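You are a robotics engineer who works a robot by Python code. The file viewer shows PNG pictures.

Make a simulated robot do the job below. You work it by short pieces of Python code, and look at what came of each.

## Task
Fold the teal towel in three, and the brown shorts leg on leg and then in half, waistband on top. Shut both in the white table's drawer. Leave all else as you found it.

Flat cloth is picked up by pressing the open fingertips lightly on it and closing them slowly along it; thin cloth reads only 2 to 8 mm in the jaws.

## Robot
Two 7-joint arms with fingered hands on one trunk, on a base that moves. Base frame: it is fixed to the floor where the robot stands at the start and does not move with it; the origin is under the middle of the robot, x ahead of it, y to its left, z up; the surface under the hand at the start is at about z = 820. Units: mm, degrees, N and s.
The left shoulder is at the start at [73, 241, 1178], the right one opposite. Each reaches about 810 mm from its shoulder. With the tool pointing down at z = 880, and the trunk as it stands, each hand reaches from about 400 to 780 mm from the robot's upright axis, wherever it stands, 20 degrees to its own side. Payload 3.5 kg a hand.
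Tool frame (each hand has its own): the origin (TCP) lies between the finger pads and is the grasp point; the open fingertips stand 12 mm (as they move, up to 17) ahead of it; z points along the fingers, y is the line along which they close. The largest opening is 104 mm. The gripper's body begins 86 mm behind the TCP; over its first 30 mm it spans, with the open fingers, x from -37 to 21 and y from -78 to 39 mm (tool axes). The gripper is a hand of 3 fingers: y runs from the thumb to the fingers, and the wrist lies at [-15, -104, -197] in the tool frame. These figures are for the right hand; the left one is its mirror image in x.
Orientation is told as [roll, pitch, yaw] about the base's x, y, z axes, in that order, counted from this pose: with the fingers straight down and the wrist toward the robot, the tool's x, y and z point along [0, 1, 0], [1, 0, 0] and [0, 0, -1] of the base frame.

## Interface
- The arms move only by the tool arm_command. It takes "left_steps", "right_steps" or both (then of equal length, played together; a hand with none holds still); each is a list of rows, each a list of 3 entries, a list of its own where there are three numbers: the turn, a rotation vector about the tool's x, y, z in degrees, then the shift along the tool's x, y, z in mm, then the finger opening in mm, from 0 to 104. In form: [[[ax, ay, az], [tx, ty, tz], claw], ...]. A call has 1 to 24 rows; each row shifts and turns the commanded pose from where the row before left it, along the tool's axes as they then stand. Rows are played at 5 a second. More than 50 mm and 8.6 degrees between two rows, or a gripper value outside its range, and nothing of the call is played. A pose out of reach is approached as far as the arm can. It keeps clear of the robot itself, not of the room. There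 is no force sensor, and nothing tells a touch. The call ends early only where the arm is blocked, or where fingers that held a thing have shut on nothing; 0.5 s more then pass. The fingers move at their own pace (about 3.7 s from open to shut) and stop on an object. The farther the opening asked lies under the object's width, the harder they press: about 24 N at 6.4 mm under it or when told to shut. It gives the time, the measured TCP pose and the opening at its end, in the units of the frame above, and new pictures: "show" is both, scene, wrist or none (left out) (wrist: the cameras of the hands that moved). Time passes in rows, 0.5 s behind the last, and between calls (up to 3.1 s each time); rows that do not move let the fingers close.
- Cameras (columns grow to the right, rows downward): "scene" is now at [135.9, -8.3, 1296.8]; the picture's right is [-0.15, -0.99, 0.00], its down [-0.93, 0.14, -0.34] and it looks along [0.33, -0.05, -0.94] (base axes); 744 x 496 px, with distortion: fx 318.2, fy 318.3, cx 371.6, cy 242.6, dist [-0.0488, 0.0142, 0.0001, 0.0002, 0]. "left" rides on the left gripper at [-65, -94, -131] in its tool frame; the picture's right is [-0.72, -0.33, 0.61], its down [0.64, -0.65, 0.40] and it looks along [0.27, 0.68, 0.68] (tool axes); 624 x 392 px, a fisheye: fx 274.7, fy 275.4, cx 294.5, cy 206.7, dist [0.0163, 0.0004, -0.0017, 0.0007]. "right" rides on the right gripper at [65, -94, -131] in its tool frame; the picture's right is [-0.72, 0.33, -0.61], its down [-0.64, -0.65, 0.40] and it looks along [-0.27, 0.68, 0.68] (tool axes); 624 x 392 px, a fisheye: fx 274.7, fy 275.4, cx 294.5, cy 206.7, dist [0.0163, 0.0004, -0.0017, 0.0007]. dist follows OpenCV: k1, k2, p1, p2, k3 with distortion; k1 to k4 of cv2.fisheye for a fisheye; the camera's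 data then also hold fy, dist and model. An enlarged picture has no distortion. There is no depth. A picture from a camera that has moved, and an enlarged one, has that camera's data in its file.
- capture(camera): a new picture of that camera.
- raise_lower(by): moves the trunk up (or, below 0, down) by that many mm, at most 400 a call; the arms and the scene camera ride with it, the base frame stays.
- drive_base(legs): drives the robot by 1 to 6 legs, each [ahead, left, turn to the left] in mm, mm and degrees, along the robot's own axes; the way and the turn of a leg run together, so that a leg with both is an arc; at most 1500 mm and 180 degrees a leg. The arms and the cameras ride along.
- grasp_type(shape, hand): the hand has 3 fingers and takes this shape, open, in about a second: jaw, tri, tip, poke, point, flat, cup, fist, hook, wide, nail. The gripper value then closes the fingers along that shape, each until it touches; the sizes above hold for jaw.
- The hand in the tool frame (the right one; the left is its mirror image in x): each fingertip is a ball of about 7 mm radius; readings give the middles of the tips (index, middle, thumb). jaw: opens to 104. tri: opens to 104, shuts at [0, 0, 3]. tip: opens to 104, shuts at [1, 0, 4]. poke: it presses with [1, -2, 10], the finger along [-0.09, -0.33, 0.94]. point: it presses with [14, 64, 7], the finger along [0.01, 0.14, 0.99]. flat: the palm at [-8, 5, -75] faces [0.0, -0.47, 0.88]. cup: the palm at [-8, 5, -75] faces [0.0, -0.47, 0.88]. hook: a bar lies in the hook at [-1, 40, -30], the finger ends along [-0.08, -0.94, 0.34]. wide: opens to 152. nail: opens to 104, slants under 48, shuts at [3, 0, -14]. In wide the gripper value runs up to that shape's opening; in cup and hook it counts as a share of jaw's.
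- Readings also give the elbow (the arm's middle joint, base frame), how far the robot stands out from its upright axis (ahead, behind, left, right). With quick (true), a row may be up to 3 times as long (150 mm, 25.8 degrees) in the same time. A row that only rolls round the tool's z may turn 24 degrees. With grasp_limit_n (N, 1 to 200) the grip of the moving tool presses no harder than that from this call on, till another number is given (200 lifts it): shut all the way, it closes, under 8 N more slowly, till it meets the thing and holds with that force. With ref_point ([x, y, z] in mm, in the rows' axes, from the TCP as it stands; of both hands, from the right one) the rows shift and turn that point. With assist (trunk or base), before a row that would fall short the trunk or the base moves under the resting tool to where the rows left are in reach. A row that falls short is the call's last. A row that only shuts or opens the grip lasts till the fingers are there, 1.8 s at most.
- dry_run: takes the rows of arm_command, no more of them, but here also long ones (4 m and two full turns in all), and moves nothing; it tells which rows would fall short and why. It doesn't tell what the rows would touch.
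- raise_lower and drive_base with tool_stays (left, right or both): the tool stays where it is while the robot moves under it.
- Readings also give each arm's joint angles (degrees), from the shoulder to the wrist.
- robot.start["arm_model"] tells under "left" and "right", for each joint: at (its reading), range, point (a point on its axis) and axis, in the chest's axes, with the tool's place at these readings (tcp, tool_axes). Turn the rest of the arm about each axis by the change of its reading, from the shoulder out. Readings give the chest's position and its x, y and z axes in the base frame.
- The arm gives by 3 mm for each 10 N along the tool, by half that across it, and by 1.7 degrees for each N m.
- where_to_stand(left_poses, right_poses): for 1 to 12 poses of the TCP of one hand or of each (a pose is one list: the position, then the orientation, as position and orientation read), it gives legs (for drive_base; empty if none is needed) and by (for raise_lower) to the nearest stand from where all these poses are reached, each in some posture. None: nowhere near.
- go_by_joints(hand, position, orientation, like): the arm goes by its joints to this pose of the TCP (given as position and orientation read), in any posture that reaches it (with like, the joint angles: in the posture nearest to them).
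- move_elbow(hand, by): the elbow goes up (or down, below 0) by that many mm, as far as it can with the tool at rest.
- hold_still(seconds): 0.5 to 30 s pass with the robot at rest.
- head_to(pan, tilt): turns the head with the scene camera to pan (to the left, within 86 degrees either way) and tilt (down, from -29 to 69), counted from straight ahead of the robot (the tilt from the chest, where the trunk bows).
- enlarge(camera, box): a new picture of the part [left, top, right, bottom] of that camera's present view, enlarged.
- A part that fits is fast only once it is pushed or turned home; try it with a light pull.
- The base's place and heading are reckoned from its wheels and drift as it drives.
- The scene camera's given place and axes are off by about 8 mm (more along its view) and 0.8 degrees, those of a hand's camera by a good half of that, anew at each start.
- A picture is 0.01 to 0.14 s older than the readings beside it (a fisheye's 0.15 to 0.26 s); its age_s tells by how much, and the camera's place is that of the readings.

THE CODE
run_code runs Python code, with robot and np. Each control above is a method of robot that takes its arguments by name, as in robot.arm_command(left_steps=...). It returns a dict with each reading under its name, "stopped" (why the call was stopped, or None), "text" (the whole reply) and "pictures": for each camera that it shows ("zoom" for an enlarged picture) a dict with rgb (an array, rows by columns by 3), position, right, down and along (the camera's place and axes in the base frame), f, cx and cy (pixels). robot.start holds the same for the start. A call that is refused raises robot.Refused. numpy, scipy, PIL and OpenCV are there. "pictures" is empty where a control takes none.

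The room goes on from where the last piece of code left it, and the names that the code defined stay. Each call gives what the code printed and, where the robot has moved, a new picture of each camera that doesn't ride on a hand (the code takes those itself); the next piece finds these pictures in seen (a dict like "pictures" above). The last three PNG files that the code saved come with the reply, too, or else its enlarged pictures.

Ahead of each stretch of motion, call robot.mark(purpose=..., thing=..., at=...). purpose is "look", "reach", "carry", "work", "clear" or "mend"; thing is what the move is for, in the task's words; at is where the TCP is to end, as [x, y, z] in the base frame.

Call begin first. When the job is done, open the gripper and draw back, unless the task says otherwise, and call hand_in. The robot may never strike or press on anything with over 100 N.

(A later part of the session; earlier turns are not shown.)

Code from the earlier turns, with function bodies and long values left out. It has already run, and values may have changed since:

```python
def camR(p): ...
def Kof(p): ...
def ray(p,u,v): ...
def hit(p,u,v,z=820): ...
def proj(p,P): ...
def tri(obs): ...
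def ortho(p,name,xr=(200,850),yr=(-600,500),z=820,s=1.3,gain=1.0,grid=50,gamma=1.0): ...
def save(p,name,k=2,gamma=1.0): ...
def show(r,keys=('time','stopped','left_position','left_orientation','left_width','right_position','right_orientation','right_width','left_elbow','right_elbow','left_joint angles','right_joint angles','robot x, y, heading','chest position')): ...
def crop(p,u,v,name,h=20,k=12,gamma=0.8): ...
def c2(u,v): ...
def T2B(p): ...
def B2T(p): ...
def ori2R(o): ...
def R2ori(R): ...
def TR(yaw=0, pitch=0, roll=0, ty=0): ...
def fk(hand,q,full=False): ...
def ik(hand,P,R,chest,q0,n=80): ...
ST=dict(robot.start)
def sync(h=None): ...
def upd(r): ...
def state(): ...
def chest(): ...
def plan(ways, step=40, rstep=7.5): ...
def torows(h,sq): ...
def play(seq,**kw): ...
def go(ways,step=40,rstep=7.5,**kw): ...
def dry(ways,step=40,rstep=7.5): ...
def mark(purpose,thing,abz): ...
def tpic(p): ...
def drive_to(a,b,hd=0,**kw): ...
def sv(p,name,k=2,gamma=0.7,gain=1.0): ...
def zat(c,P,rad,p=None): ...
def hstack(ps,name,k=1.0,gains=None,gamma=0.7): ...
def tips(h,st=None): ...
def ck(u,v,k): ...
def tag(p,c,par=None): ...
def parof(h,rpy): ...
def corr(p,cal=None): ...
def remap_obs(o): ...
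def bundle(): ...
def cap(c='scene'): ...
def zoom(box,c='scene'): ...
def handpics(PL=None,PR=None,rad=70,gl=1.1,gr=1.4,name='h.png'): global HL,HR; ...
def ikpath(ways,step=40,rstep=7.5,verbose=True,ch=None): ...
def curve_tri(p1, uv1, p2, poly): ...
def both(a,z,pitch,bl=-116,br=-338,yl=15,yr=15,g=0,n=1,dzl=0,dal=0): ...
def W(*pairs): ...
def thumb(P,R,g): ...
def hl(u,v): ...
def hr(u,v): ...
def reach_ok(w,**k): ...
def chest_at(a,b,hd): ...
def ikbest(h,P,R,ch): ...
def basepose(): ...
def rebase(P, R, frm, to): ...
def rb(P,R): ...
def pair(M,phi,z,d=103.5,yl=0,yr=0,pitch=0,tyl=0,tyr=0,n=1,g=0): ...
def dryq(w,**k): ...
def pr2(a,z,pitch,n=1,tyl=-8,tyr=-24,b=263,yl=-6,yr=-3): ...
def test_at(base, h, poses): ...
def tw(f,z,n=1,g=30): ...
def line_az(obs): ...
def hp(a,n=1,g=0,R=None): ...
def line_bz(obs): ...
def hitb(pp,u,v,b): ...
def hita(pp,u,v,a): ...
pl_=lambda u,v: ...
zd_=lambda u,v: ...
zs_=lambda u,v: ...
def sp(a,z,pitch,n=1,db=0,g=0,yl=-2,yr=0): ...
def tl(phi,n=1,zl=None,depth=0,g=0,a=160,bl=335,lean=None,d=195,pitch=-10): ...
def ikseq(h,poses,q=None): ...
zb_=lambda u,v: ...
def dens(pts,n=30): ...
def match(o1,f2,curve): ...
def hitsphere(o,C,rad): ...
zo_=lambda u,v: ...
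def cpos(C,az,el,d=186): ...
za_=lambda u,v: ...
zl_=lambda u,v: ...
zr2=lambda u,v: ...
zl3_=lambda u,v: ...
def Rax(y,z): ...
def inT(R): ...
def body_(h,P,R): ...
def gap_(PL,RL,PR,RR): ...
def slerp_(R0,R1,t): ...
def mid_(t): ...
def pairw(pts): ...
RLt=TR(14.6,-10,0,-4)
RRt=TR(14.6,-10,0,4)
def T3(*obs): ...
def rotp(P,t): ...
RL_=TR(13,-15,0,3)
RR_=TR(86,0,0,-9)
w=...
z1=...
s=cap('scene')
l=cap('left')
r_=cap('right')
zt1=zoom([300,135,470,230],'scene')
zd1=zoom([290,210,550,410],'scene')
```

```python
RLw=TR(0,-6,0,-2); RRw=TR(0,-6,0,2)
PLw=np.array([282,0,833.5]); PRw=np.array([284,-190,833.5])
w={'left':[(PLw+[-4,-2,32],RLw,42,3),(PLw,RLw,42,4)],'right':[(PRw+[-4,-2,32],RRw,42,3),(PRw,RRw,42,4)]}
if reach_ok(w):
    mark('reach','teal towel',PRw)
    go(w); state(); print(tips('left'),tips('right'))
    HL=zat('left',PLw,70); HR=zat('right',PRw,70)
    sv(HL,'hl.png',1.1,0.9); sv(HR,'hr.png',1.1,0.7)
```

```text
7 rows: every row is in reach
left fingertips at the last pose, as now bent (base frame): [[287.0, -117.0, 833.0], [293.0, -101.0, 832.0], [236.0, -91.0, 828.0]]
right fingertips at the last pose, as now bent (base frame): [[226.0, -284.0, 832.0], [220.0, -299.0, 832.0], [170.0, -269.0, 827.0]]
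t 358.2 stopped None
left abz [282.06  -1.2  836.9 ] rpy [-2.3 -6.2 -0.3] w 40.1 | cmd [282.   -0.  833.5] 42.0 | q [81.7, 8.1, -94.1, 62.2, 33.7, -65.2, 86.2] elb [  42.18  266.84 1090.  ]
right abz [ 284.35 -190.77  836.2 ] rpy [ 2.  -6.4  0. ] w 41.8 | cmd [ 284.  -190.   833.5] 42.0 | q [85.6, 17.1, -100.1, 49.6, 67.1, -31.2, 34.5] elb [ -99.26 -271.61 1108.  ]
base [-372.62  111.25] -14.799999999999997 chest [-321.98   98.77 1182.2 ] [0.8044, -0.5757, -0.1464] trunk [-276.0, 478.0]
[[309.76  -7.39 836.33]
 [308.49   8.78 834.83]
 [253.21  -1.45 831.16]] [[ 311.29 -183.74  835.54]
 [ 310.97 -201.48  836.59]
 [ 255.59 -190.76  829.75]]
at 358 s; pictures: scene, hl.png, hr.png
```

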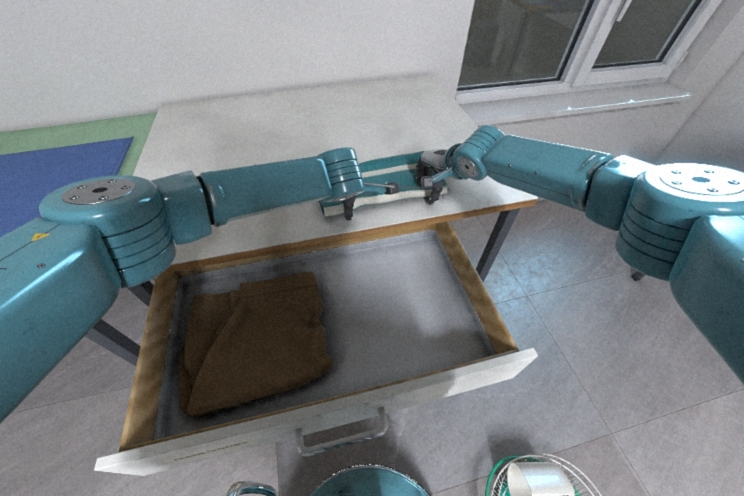

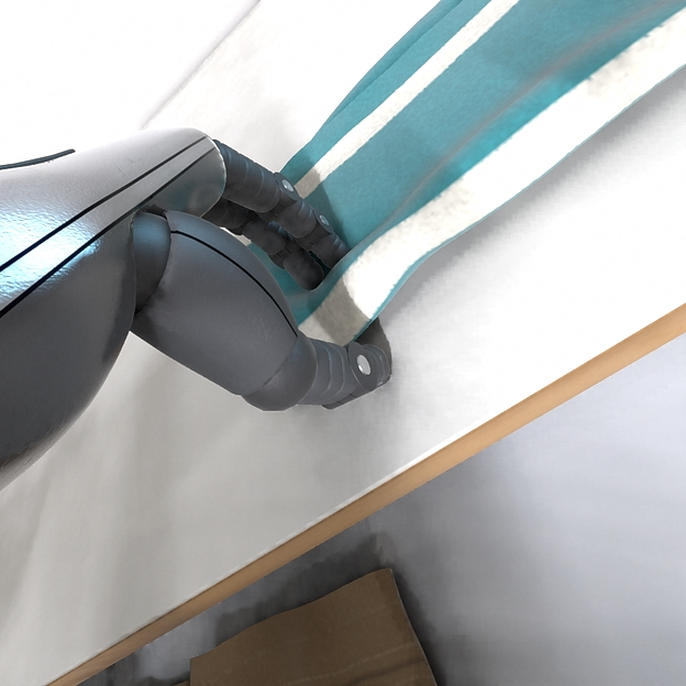

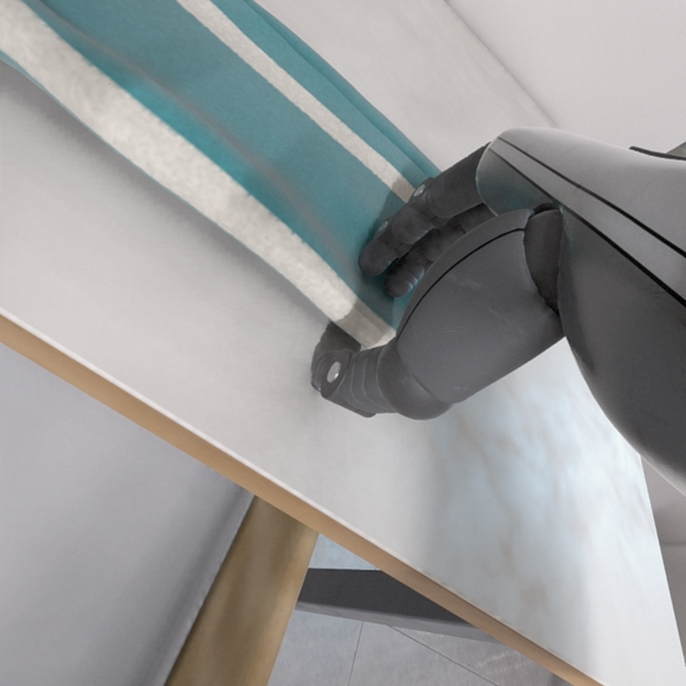

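```python
w={'left':[(PLw+[3,0,0.5],RLw,21,6),(PLw+[6,0,1.5],RLw,0,6),(PLw+[6,0,1.5],RLw,0,3)],'right':[(PRw+[3,0,0.5],RRw,21,6),(PRw+[6,0,1.5],RRw,0,6),(PRw+[6,0,1.5],RRw,0,3)]}
if reach_ok(w):
    mark('reach','teal towel',PRw+[6,0,1.5])
    go(w); state(); print(tips('left'),tips('right'))
    l=cap('left'); r_=cap('right'); sv(l,'l.png',2,0.9); sv(r_,'r.png',2,0.7)
    z1=zoom([300,135,470,230],'scene'); sv(z1,'z1.png',1.4,0.8)
```

```text
15 rows: every row is in reach
left fingertips at the last pose, as now bent (base frame): [[293.0, -119.0, 834.0], [298.0, -103.0, 833.0], [242.0, -93.0, 829.0]]
right fingertips at the last pose, as now bent (base frame): [[230.0, -285.0, 833.0], [224.0, -301.0, 834.0], [176.0, -271.0, 828.0]]
t 362.6 stopped None
left abz [288.52  -0.43 838.  ] rpy [-2.3 -6.2 -0.2] w 10.5 | cmd [288.  -0. 835.] 0.0 | q [81.8, 7.6, -93.7, 60.2, 34.2, -64.3, 85.0] elb [  41.99  264.52 1090.  ]
right abz [ 290.73 -190.36  838.2 ] rpy [ 2.  -6.4  0. ] w 9.5 | cmd [ 290. -190.  835.] 0.0 | q [85.3, 15.5, -99.2, 46.1, 69.6, -31.2, 30.9] elb [ -95.8  -263.86 1107.1 ]
base [-372.62  111.25] -14.799999999999997 chest [-322.05   98.96 1182.1 ] [0.8045, -0.5757, -0.1463] trunk [-276.0, 478.0]
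[[301.12  -7.77 834.73]
 [300.33  10.71 836.11]
 [281.4   -4.83 836.7 ]] [[ 303.63 -182.23  836.21]
 [ 302.94 -200.94  836.08]
 [ 284.82 -187.44  837.04]]
at 363 s; pictures: scene, l.png, r.png, z1.png
```

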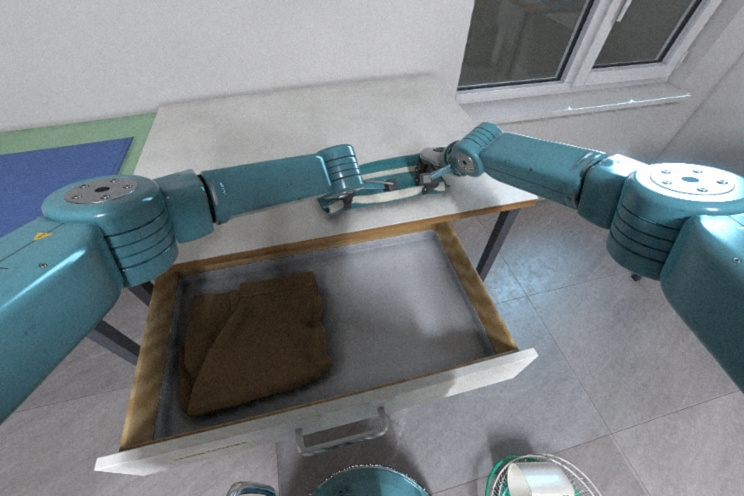

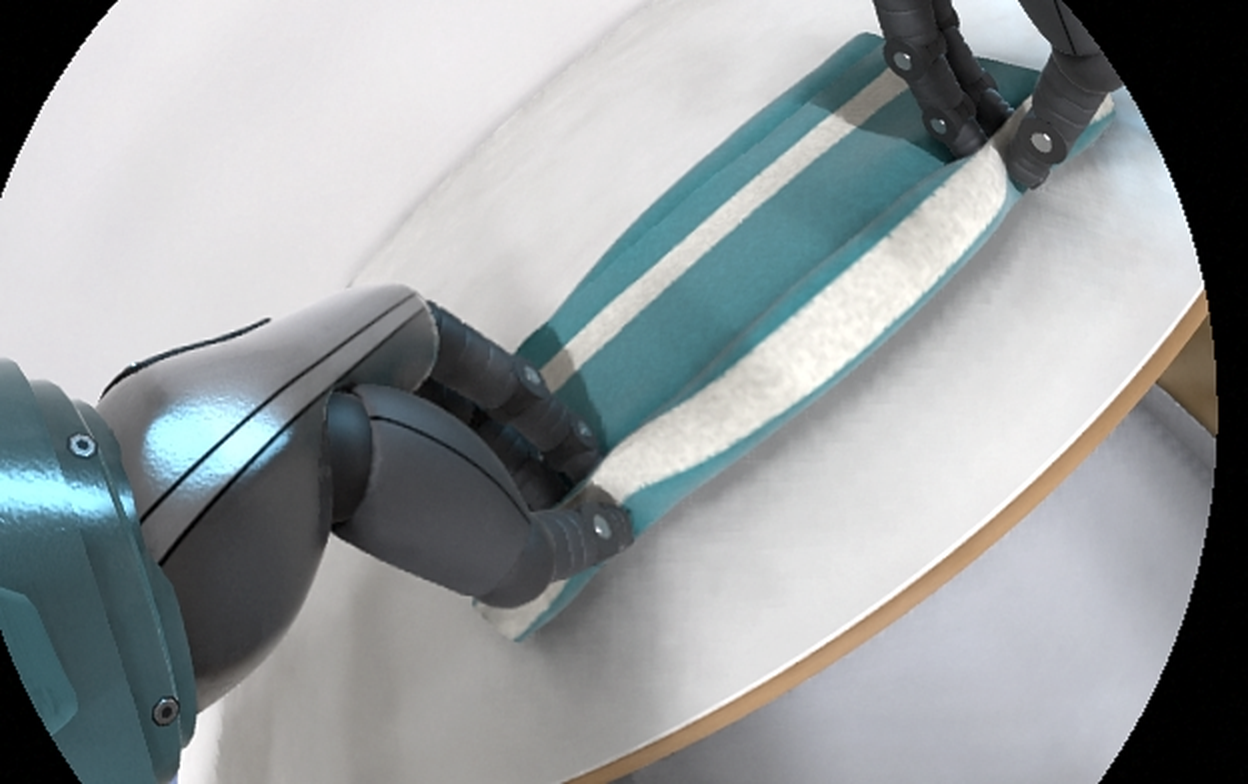

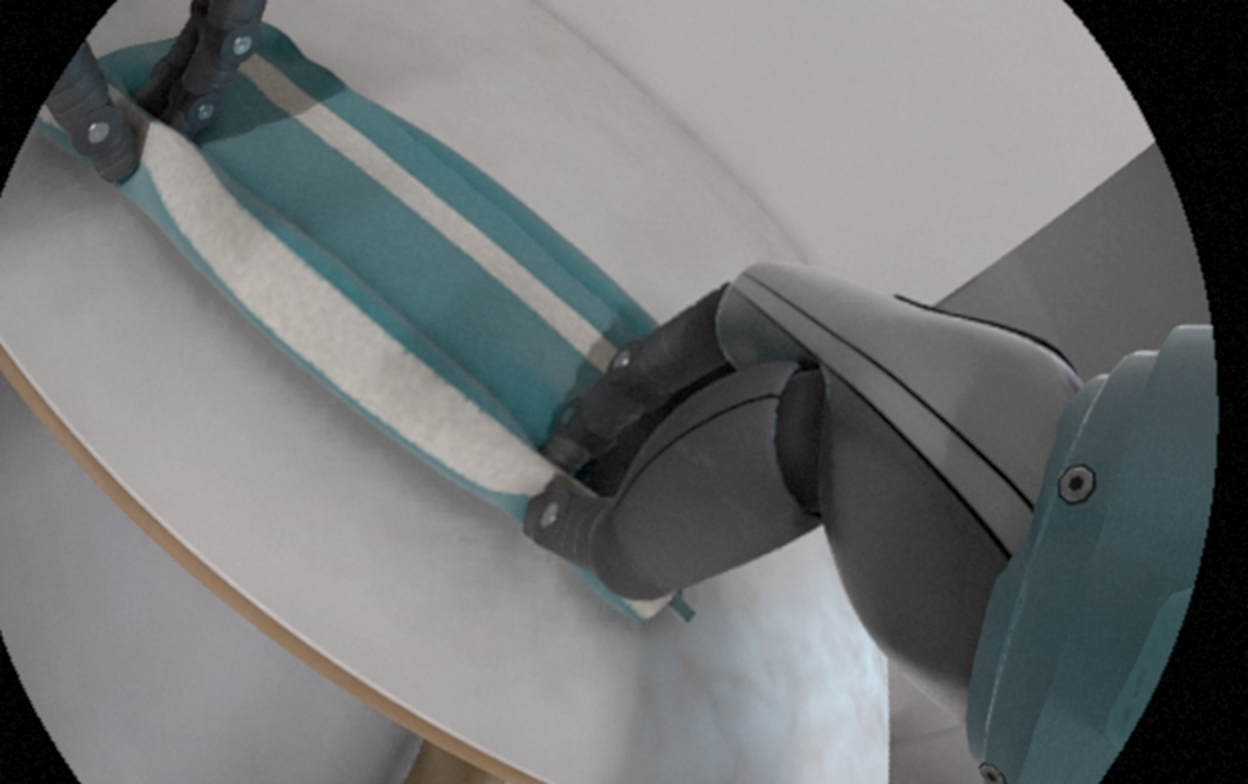

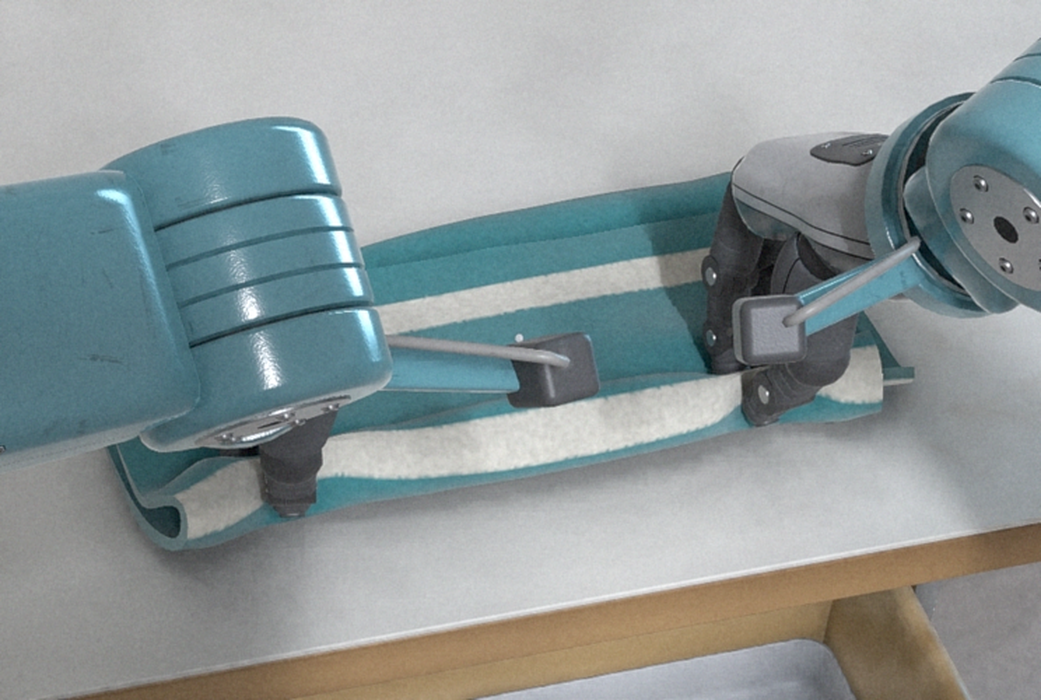

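```python
def tw2(pts,g=0):
    return {'left':[(np.array([a-1,db,z]),TR(0,p,0,-2),g,n) for a,db,z,p,n in pts],'right':[(np.array([a+1,db-190,z]),TR(0,p,0,2),g,n) for a,db,z,p,n in pts]}
w=tw2([(284,4,844,-6,2),(245,26,850,-8,3),(195,34,845,-10,3),(150,34,808,-12,3),(116,34,760,-12,4),(88,34,730,-9,4),(68,34,712,-6,3)])
if reach_ok(w):
    mark('carry','teal towel',w['right'][-1][0])
    go(w); state()
    l=cap('left'); r_=cap('right'); sv(l,'l.png',2,0.8); sv(r_,'r.png',2,0.6)
    z1=zoom([290,210,550,410],'scene'); sv(z1,'z1.png',1.4,0.7)
```

```text
22 rows: every row is in reach
left fingertips at the last pose, as now bent (base frame): [[83.0, -4.0, 710.0], [90.0, 13.0, 710.0], [66.0, 6.0, 710.0]]
right fingertips at the last pose, as now bent (base frame): [[23.0, -167.0, 709.0], [16.0, -185.0, 710.0], [4.0, -165.0, 710.0]]
t 368.2 stopped None
left abz [ 67.21  33.08 712.5 ] rpy [-1.8 -6.2 -0.2] w 8.5 | cmd [ 67.  34. 712.] 0.0 | q [64.4, 13.1, -108.2, 95.5, 11.2, -87.1, 117.6] elb [   4.65  305.99 1004.  ]
right abz [  68.84 -155.89  711.6 ] rpy [ 2.  -6.1 -0. ] w 5.4 | cmd [  69. -156.  712.] 0.0 | q [65.1, 41.1, -102.7, 99.4, 5.9, -45.4, 86.9] elb [-211.75 -360.85 1039.  ]
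base [-372.62  111.25] -14.799999999999997 chest [-321.09   98.69 1182.2 ] [0.8044, -0.5756, -0.1472] trunk [-276.0, 478.0]
at 368 s; pictures: scene, l.png, r.png, z1.png
```

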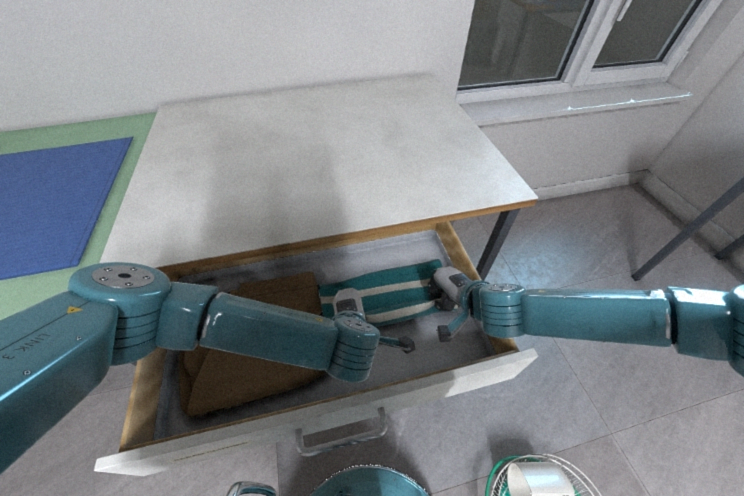

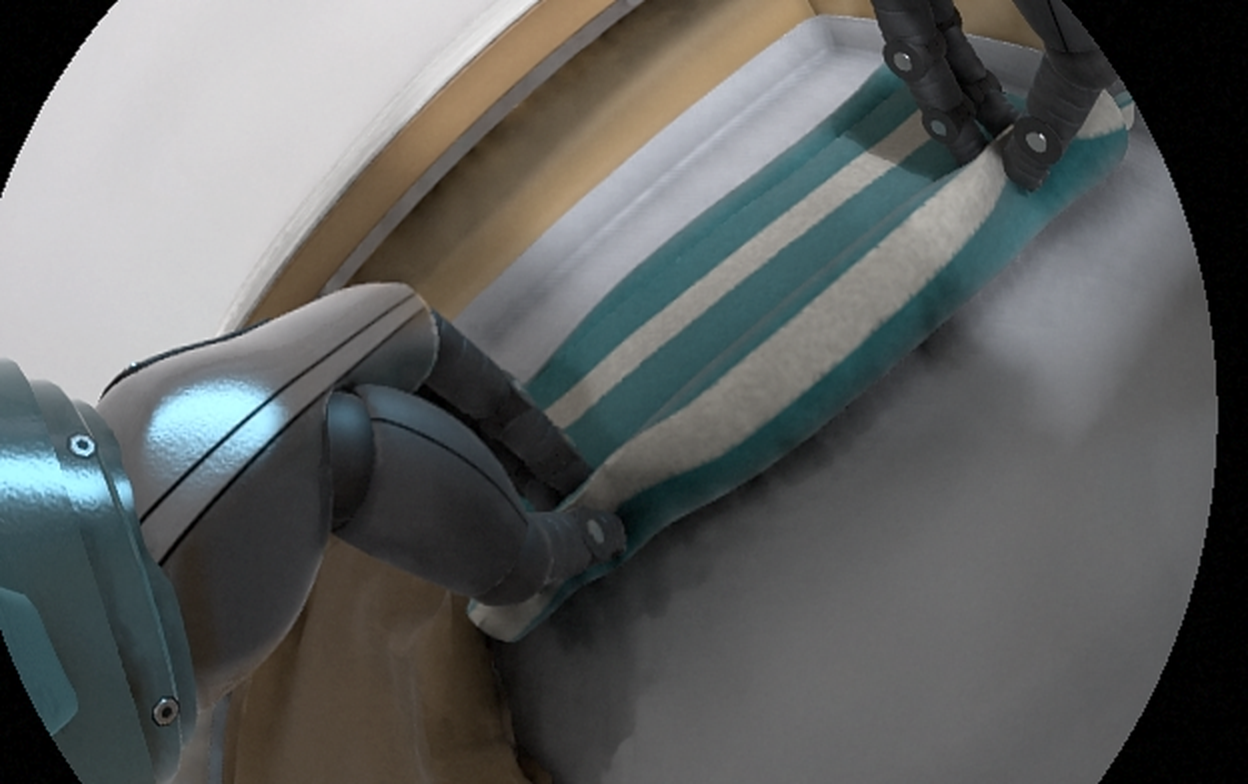

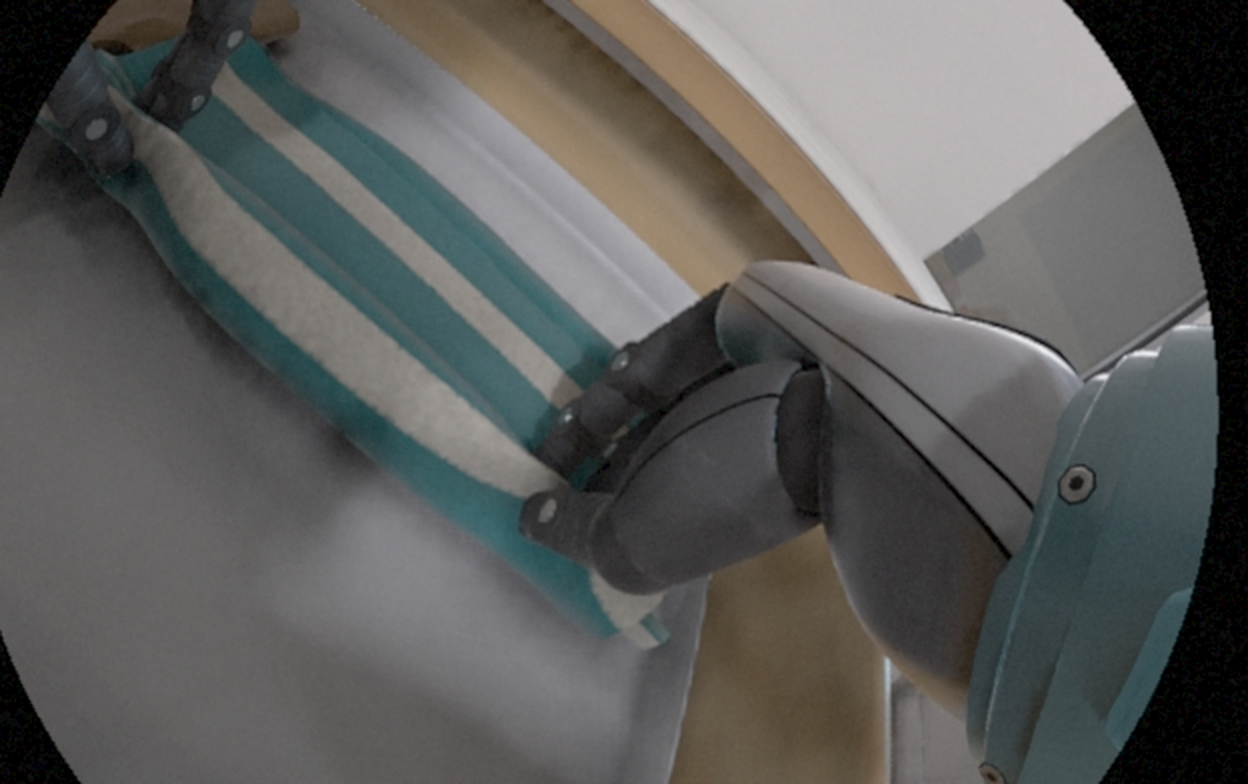

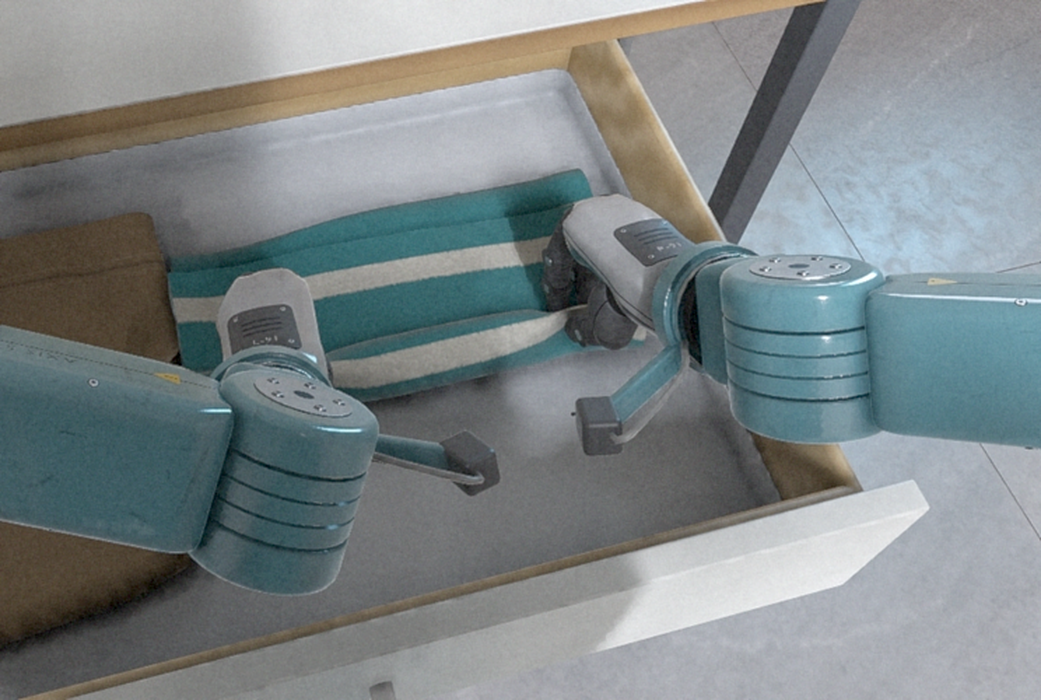

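```python
wa=tw2([(60,28,699,-4,3)]); wb=tw2([(45,28,701,-4,7),(44,28,712,-4,2),(46,28,745,-5,2)],40)
w={h:wa[h]+wb[h] for h in ('left','right')}
if reach_ok(w):
    mark('clear','teal towel',w['right'][-1][0])
    go(w); state()
    l=cap('left'); r_=cap('right'); sv(l,'l.png',2,0.8); sv(r_,'r.png',2,0.6)
    z1=zoom([290,210,550,410],'scene'); sv(z1,'z1.png',1.4,0.7)
```

```text
14 rows: every row is in reach
left fingertips at the last pose, as now bent (base frame): [[62.0, 4.0, 742.0], [66.0, 15.0, 743.0], [45.0, 12.0, 742.0]]
right fingertips at the last pose, as now bent (base frame): [[1.0, -164.0, 742.0], [-8.0, -182.0, 741.0], [-18.0, -162.0, 742.0]]
t 371.5 stopped None
left abz [ 45.44  27.3  744.7 ] rpy [-1.7 -4.9 -0. ] w 41.5 | cmd [ 45.  28. 745.] 40.0 | q [66.7, 12.7, -106.8, 102.7, 14.9, -93.8, 117.8] elb [  11.83  301.25 1014.  ]
right abz [  46.91 -161.84  744.1 ] rpy [ 2.  -4.9 -0. ] w 40.5 | cmd [  47. -162.  745.] 40.0 | q [68.7, 46.5, -103.7, 109.3, 9.8, -49.5, 84.9] elb [-224.11 -381.66 1060.  ]
base [-372.62  111.25] -14.799999999999997 chest [-320.96   98.63 1182.  ] [0.8043, -0.5756, -0.1474] trunk [-276.0, 478.0]
at 371 s; pictures: scene, l.png, r.png, z1.png
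```

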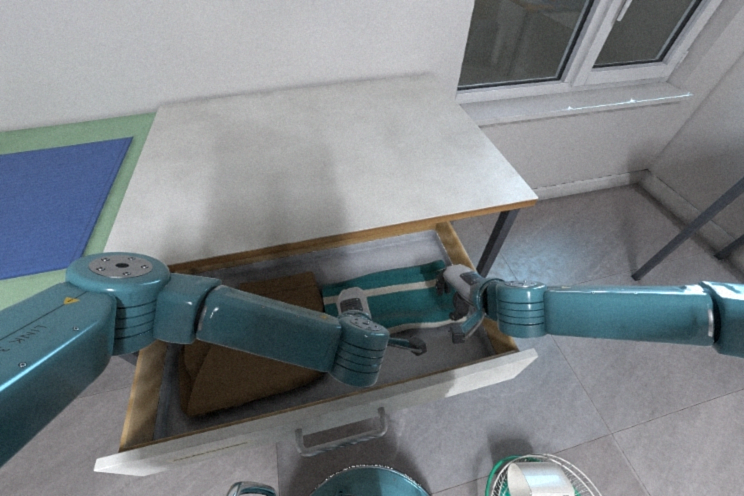

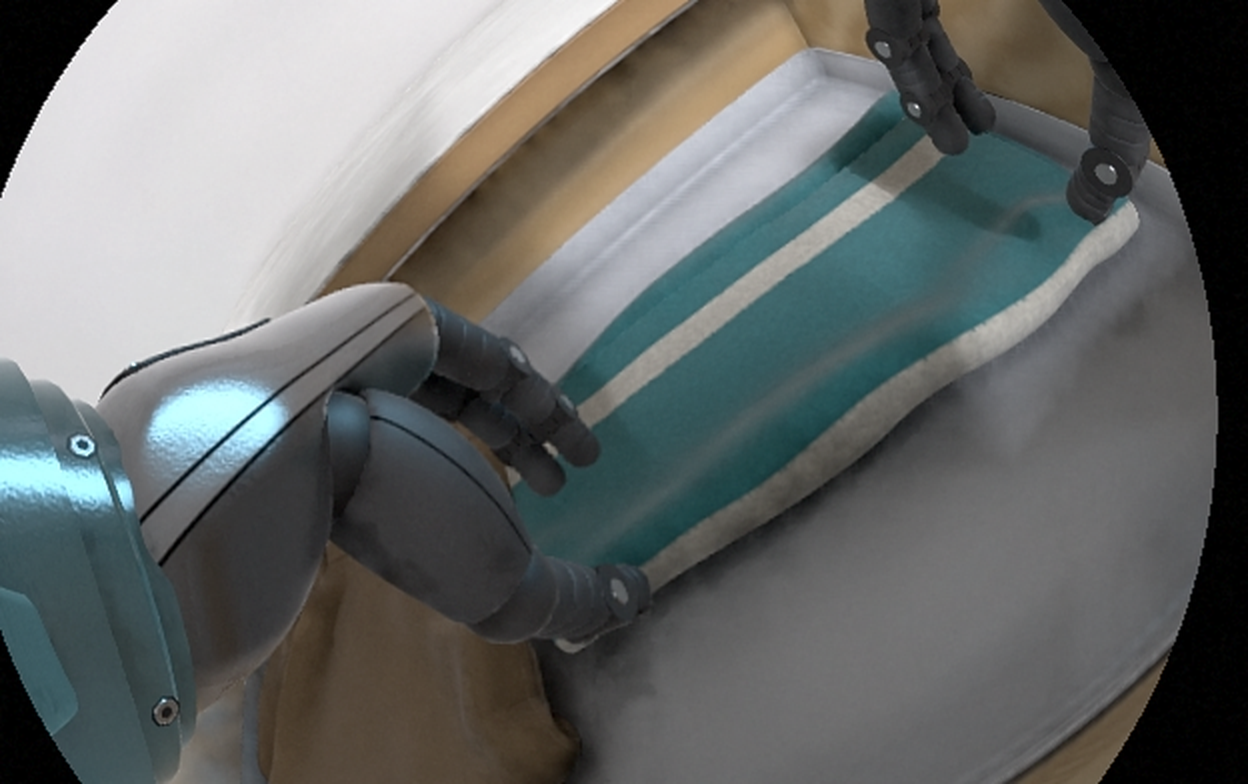

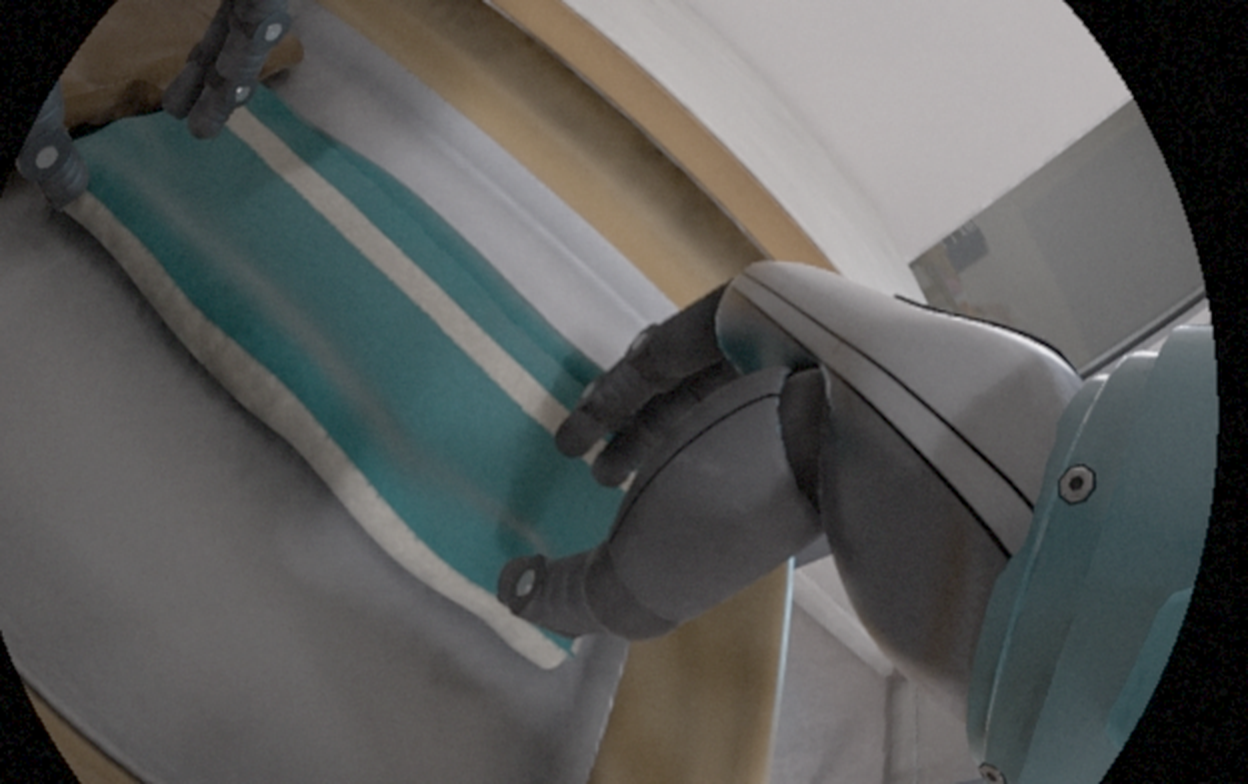

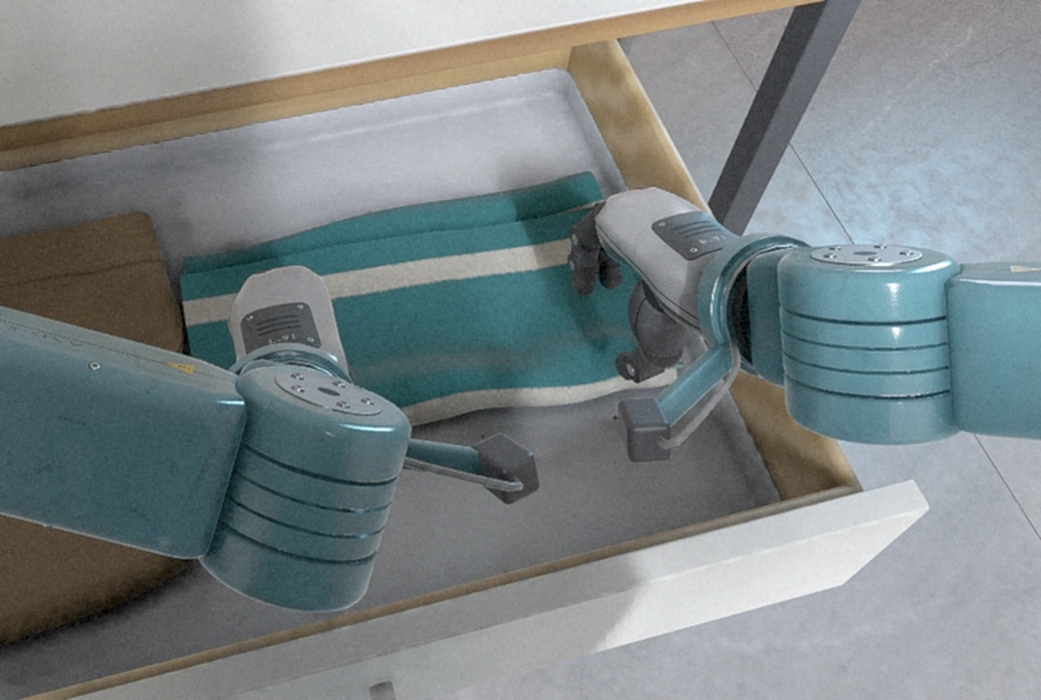

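```python
for base in [(-436,259,0),(-460,240,0),(-460,200,0),(-480,200,0),(-460,180,-8)]:
    for p in (-55,-45):
        poses=[(np.array([-30,-15,870.]),TR(0,-35)),(np.array([-125,-15,835.]),TR(0,p)),(np.array([-140,-15,790.]),TR(0,p)),(np.array([-130,-15,730.]),TR(0,p)),(np.array([50,-15,730.]),TR(0,p)),(np.array([240,-15,730.]),TR(0,p))]
        print(base,p,test_at(base,'right',poses))
print(ST.keys()); print(ST['text'][-900:])
```

```text
(-436, 259, 0) -55 every row is in reach
(-436, 259, 0) -45 every row is in reach
(-460, 240, 0) -55 right hand would fall short: row 6 (row 6: joint 7 at its end (1 is at the shoulder); short by 5.0 mm and 0.0 degrees; the last pose is in reach with the trunk moved by -50.0 mm; with assist the robot looks for a place from which the rows are in reach)
(-460, 240, 0) -45 every row is in reach
(-460, 200, 0) -55 every row is in reach
(-460, 200, 0) -45 every row is in reach
(-480, 200, 0) -55 right hand would fall short: row 6 (row 6: the arm is stretched; short by 23.0 mm and 0.0 degrees; the last pose is in reach with the trunk moved by -100.0 mm; with assist the robot looks for a place from which the rows are in reach)
(-480, 200, 0) -45 every row is in reach
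(-460, 180, -8) -55 right hand would fall short: row 6 (row 6: the arm is stretched; short by 39.0 mm and 0.0 degrees; the last pose is in reach with the trunk moved by -100.0 mm; with assist the robot looks for a place from which the rows are in reach)
(-460, 180, -8) -45 right hand would fall short: row 6 (row 6: the arm is stretched; short by 10.0 mm and 0.0 degrees; the last pose is in reach with the trunk moved by -100.0 mm; with assist the robot looks for a place from which the rows are in reach)
dict_keys(['stopped', 'text', 'time', 'left_position', 'left_orientation', 'left_width', 'left_shape', 'left_fingertips', 'left_joint angles', 'left_elbow', 'right_position', 'right_orientation', 'right_width', 'right_shape', 'right_fingertips', 'right_joint angles', 'right_elbow', 'trunk travel left (down, up)', 'robot x, y, heading', 'stands out', 'chest position', 'chest axes', 'head pan, tilt', 'pictures', 'arm_model', "left joints allow a turn about the tool's z of", "right joints allow a turn about the tool's z of", 'stopped in row 1 (right hand)', 'right hand out of reach, approached as far as the arm can'])
time: 0.0
left_position: [399.9, 88.9, 857.3]
left_orientation: [0.0, 0.0, 0.0]
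left_width: 103.7
left_shape: jaw
left_fingertips: [[-5.6, 57.2, 3.0], [11.4, 58.3, 4.3], [-0.4, -59.4, 2.1]]
left_joint angles: [68.0, 33.6, -88.4, 132.2, 23.6, -98.4, 92.2]
left_elbow: [304.0, 383.0, 1042.0]
right_position: [390.4, -268.6, 876.8]
right_orientation: [0.0, 0.1, -0.1]
right_width: 103.7
right_shape: jaw
right_fingertips: [[5.8, 57.4, 2.9], [-10.6, 58.6, 3.5], [0.5, -58.4, 2.4]]
right_joint angles: [4.3, 26.7, -0.3, 142.8, 19.7, -97.9, 21.4]
right_elbow: [82.0, -376.0, 907.0]
trunk travel left (down, up): [-275.0, 479.0]
robot x, y, heading: [3.1, 0.0, 0.0]
stands out: [480.0, 240.0, 440.0, 440.0]
chest position: [53.5, -0.0, 1180.6]
chest axes: [[0.9889, 0.0, -0.1486], [0.0, 1.0, 0.0], [0.1486, 0.0, 0.9889]]
head pan, tilt: [-8.4, 70.3]
at 371 s; pictures: scene
```

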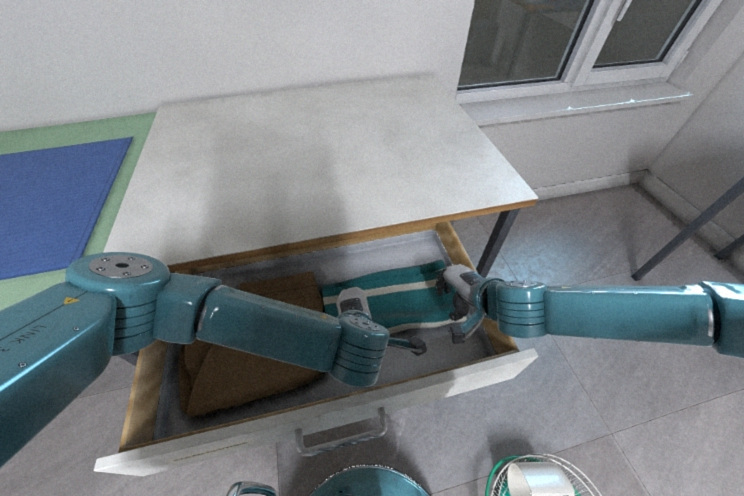

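```python
w={'left':[(np.array([58,45,845.]),TR(0,-10,0,-2),46,3),(np.array([80,200,915.]),TR(-4,-14),54,5),(np.array([90,370,950.]),TR(-8,-18),60,5)],
   'right':[(np.array([48,-168,840.]),TR(-3,-12),36,3),(np.array([10,-200,870.]),TR(-9,-24),28,5),(np.array([-33,-227,875.]),TR(-14.8,-35),20,5)]}
if reach_ok(w):
    mark('clear','teal towel',w['right'][-1][0])
    go(w); state()
    z1=zoom([150,215,500,440],'scene'); sv(z1,'z1.png',1.5,0.7)
    ortho(z1,'o1.png',(-100,290),(-260,430),690,1.6,1.1,50,0.7)
    z2=zoom([310,245,480,355],'scene'); sv(z2,'z2.png',1.4,0.7)
```

```text
13 rows: left hand would fall short: row 8, 9, 10, 11, 12, 13 (row 8: joint 4 at its end (1 is at the shoulder); short by 19.0 mm and 1.0 degrees; the last pose is in reach with the trunk moved by 50.0 mm; with assist the robot looks for a place from which the rows are in reach)
left fingertips at the last pose, as now bent (base frame): [[237.0, 294.0, 955.0], [245.0, 309.0, 956.0], [194.0, 325.0, 939.0]]
right fingertips at the last pose, as now bent (base frame): [[-88.0, -209.0, 887.0], [-98.0, -223.0, 887.0], [-129.0, -188.0, 856.0]]
at 371 s; pictures: scene
```

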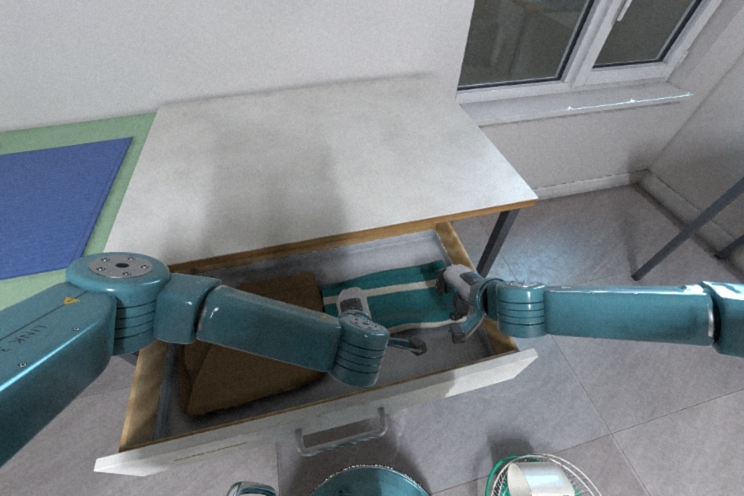

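```python
w['left']=[(np.array([75,45,845.]),TR(0,-10,0,-2),46,3),(np.array([140,200,900.]),TR(-2,-14),54,5),(np.array([150,380,915.]),TR(0,-16),60,5)]
if reach_ok(w):
    mark('clear','teal towel',w['right'][-1][0])
    go(w); state()
    z1=zoom([150,215,500,440],'scene'); sv(z1,'z1.png',1.5,0.7)
    ortho(z1,'o1.png',(-100,290),(-260,430),690,1.6,1.1,50,0.7)
    z2=zoom([310,245,480,355],'scene'); sv(z2,'z2.png',1.4,0.7)
```

```text
13 rows: every row is in reach
left fingertips at the last pose, as now bent (base frame): [[299.0, 285.0, 919.0], [305.0, 301.0, 920.0], [252.0, 309.0, 905.0]]
right fingertips at the last pose, as now bent (base frame): [[-88.0, -209.0, 887.0], [-98.0, -223.0, 887.0], [-129.0, -188.0, 856.0]]
t 374.6 stopped None
left abz [150.5  379.22 915.6 ] rpy [  0.1 -16.   -0.4] w 59.2 | cmd [150. 380. 915.] 60.0 | q [87.3, 92.1, -104.3, 137.0, 14.3, -57.6, 87.8] elb [-150.37  614.96 1168.  ]
right abz [ -32.91 -227.08  873.9 ] rpy [  0.2 -34.9 -14.9] w 20.1 | cmd [ -33. -227.  875.] 20.0 | q [55.8, 68.8, -103.5, 141.1, -37.8, -78.6, 105.1] elb [-338.94 -425.74 1082.  ]
base [-372.62  111.25] -14.799999999999997 chest [-320.8    98.48 1181.6 ] [0.8043, -0.5756, -0.1478] trunk [-276.0, 478.0]
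at 375 s; pictures: scene, z1.png, o1.png, z2.png
```

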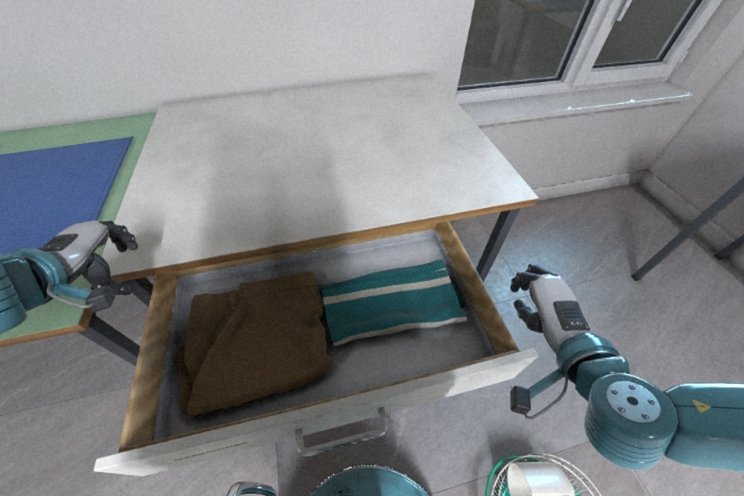

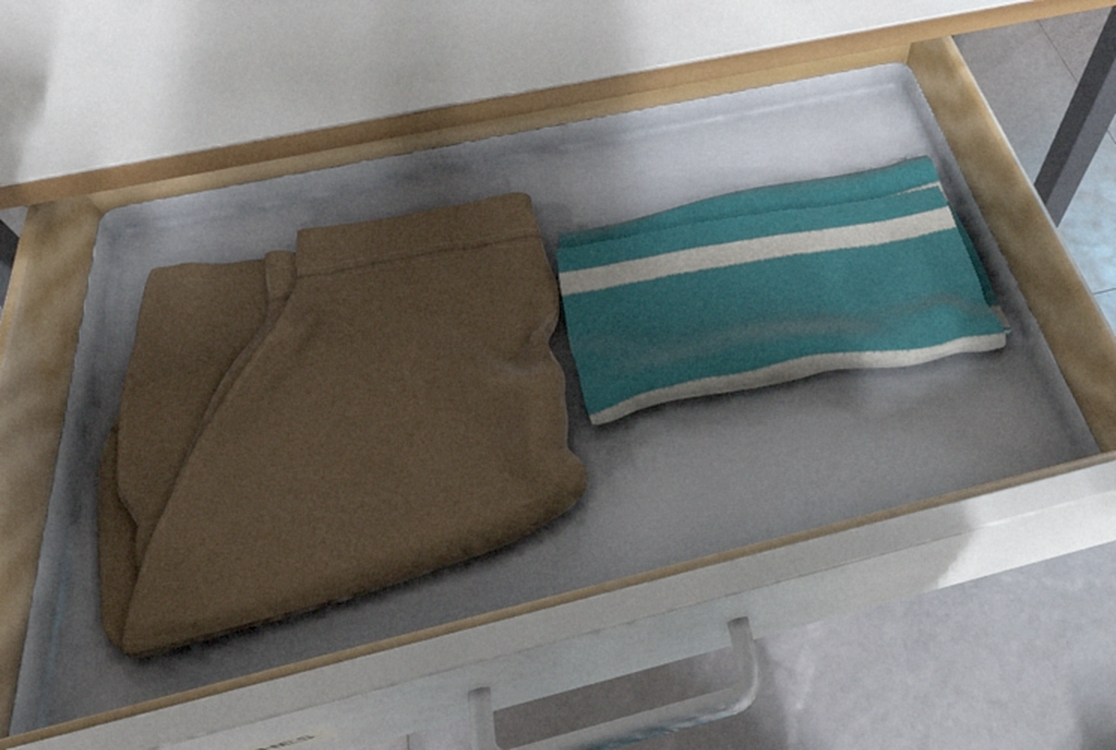

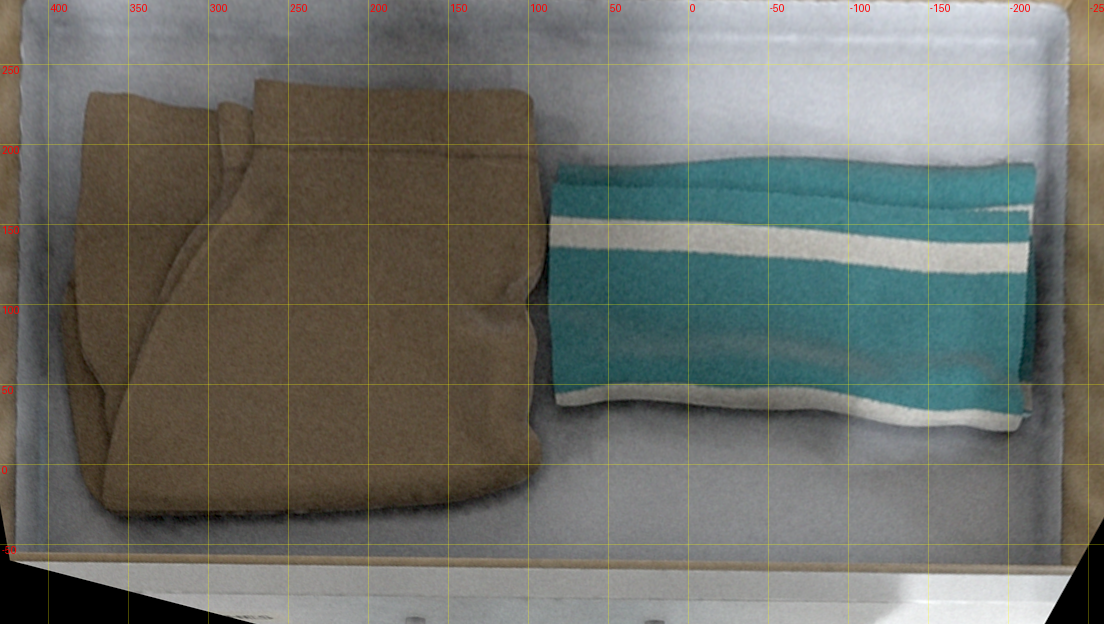

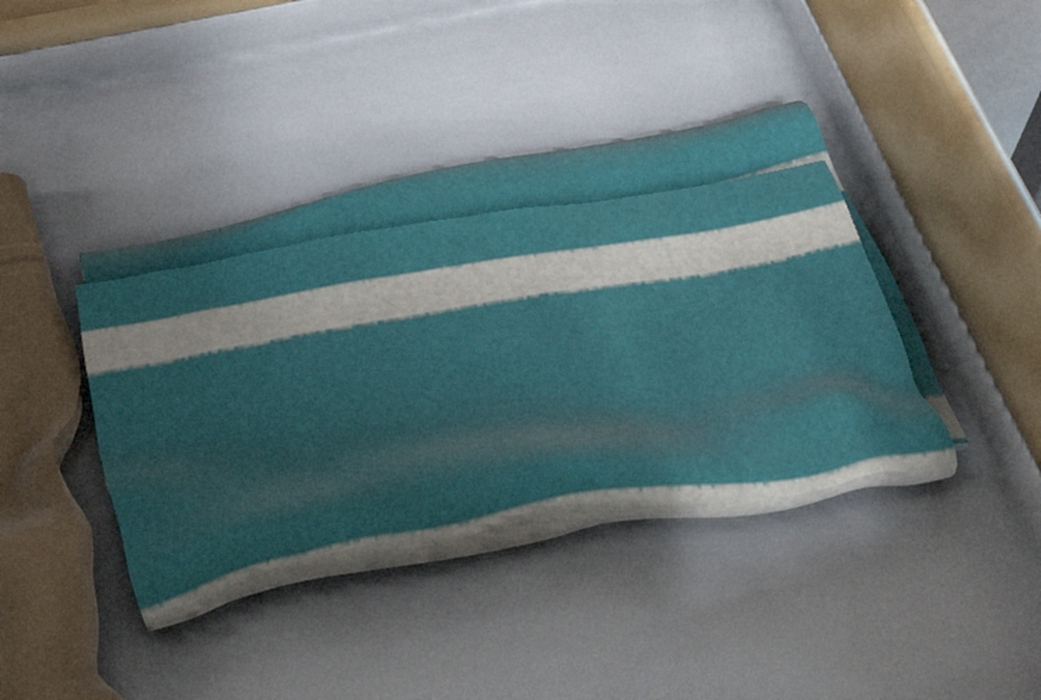

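```python
zfinal=z1
mark('reach','drawer',[-30,-15,875])
drive_to(-445,225,0)
r=robot.grasp_type(shape='fist',hand='right'); upd(r); state(); print(tips('right'), r['right_shape'], r['right_fingertips'])
s=cap('scene'); r_=cap('right'); sv(r_,'r.png',2,0.7)
z1=zoom([250,190,700,430],'scene'); sv(z1,'z1.png',1.5,0.8)
```

```text
t 377.7 stopped None
left abz [ -4.7  614.42 915.5 ] rpy [  0.1 -16.   14.3] w 59.2 | cmd [ -4.63 614.24 915.5 ] 60.0 | q [87.3, 91.9, -104.3, 137.0, 14.3, -57.8, 88.0] elb [-354.74  767.87 1168.  ]
right abz [-28.94 -17.54 874.1 ] rpy [  0.1 -34.8  -0.3] w 0.0 | cmd [-29.09 -17.7  874.5 ] 20.0 | q [55.9, 68.7, -103.4, 141.1, -37.6, -78.7, 105.0] elb [-274.59 -286.43 1082.  ]
base [-441.16  223.12] 0.1999999999999993 chest [-389.98  224.56 1181.6 ] [0.9235, -0.3539, -0.1477] trunk [-276.0, 478.0]
[[-65.53 -11.14 917.34]
 [-65.95 -27.84 915.01]
 [-23.3    3.6  902.95]] fist [[6.3, -5.4, -56.4], [-10.4, -7.0, -54.7], [21.2, 21.0, -20.5]]
at 378 s; pictures: scene, r.png, z1.png
```

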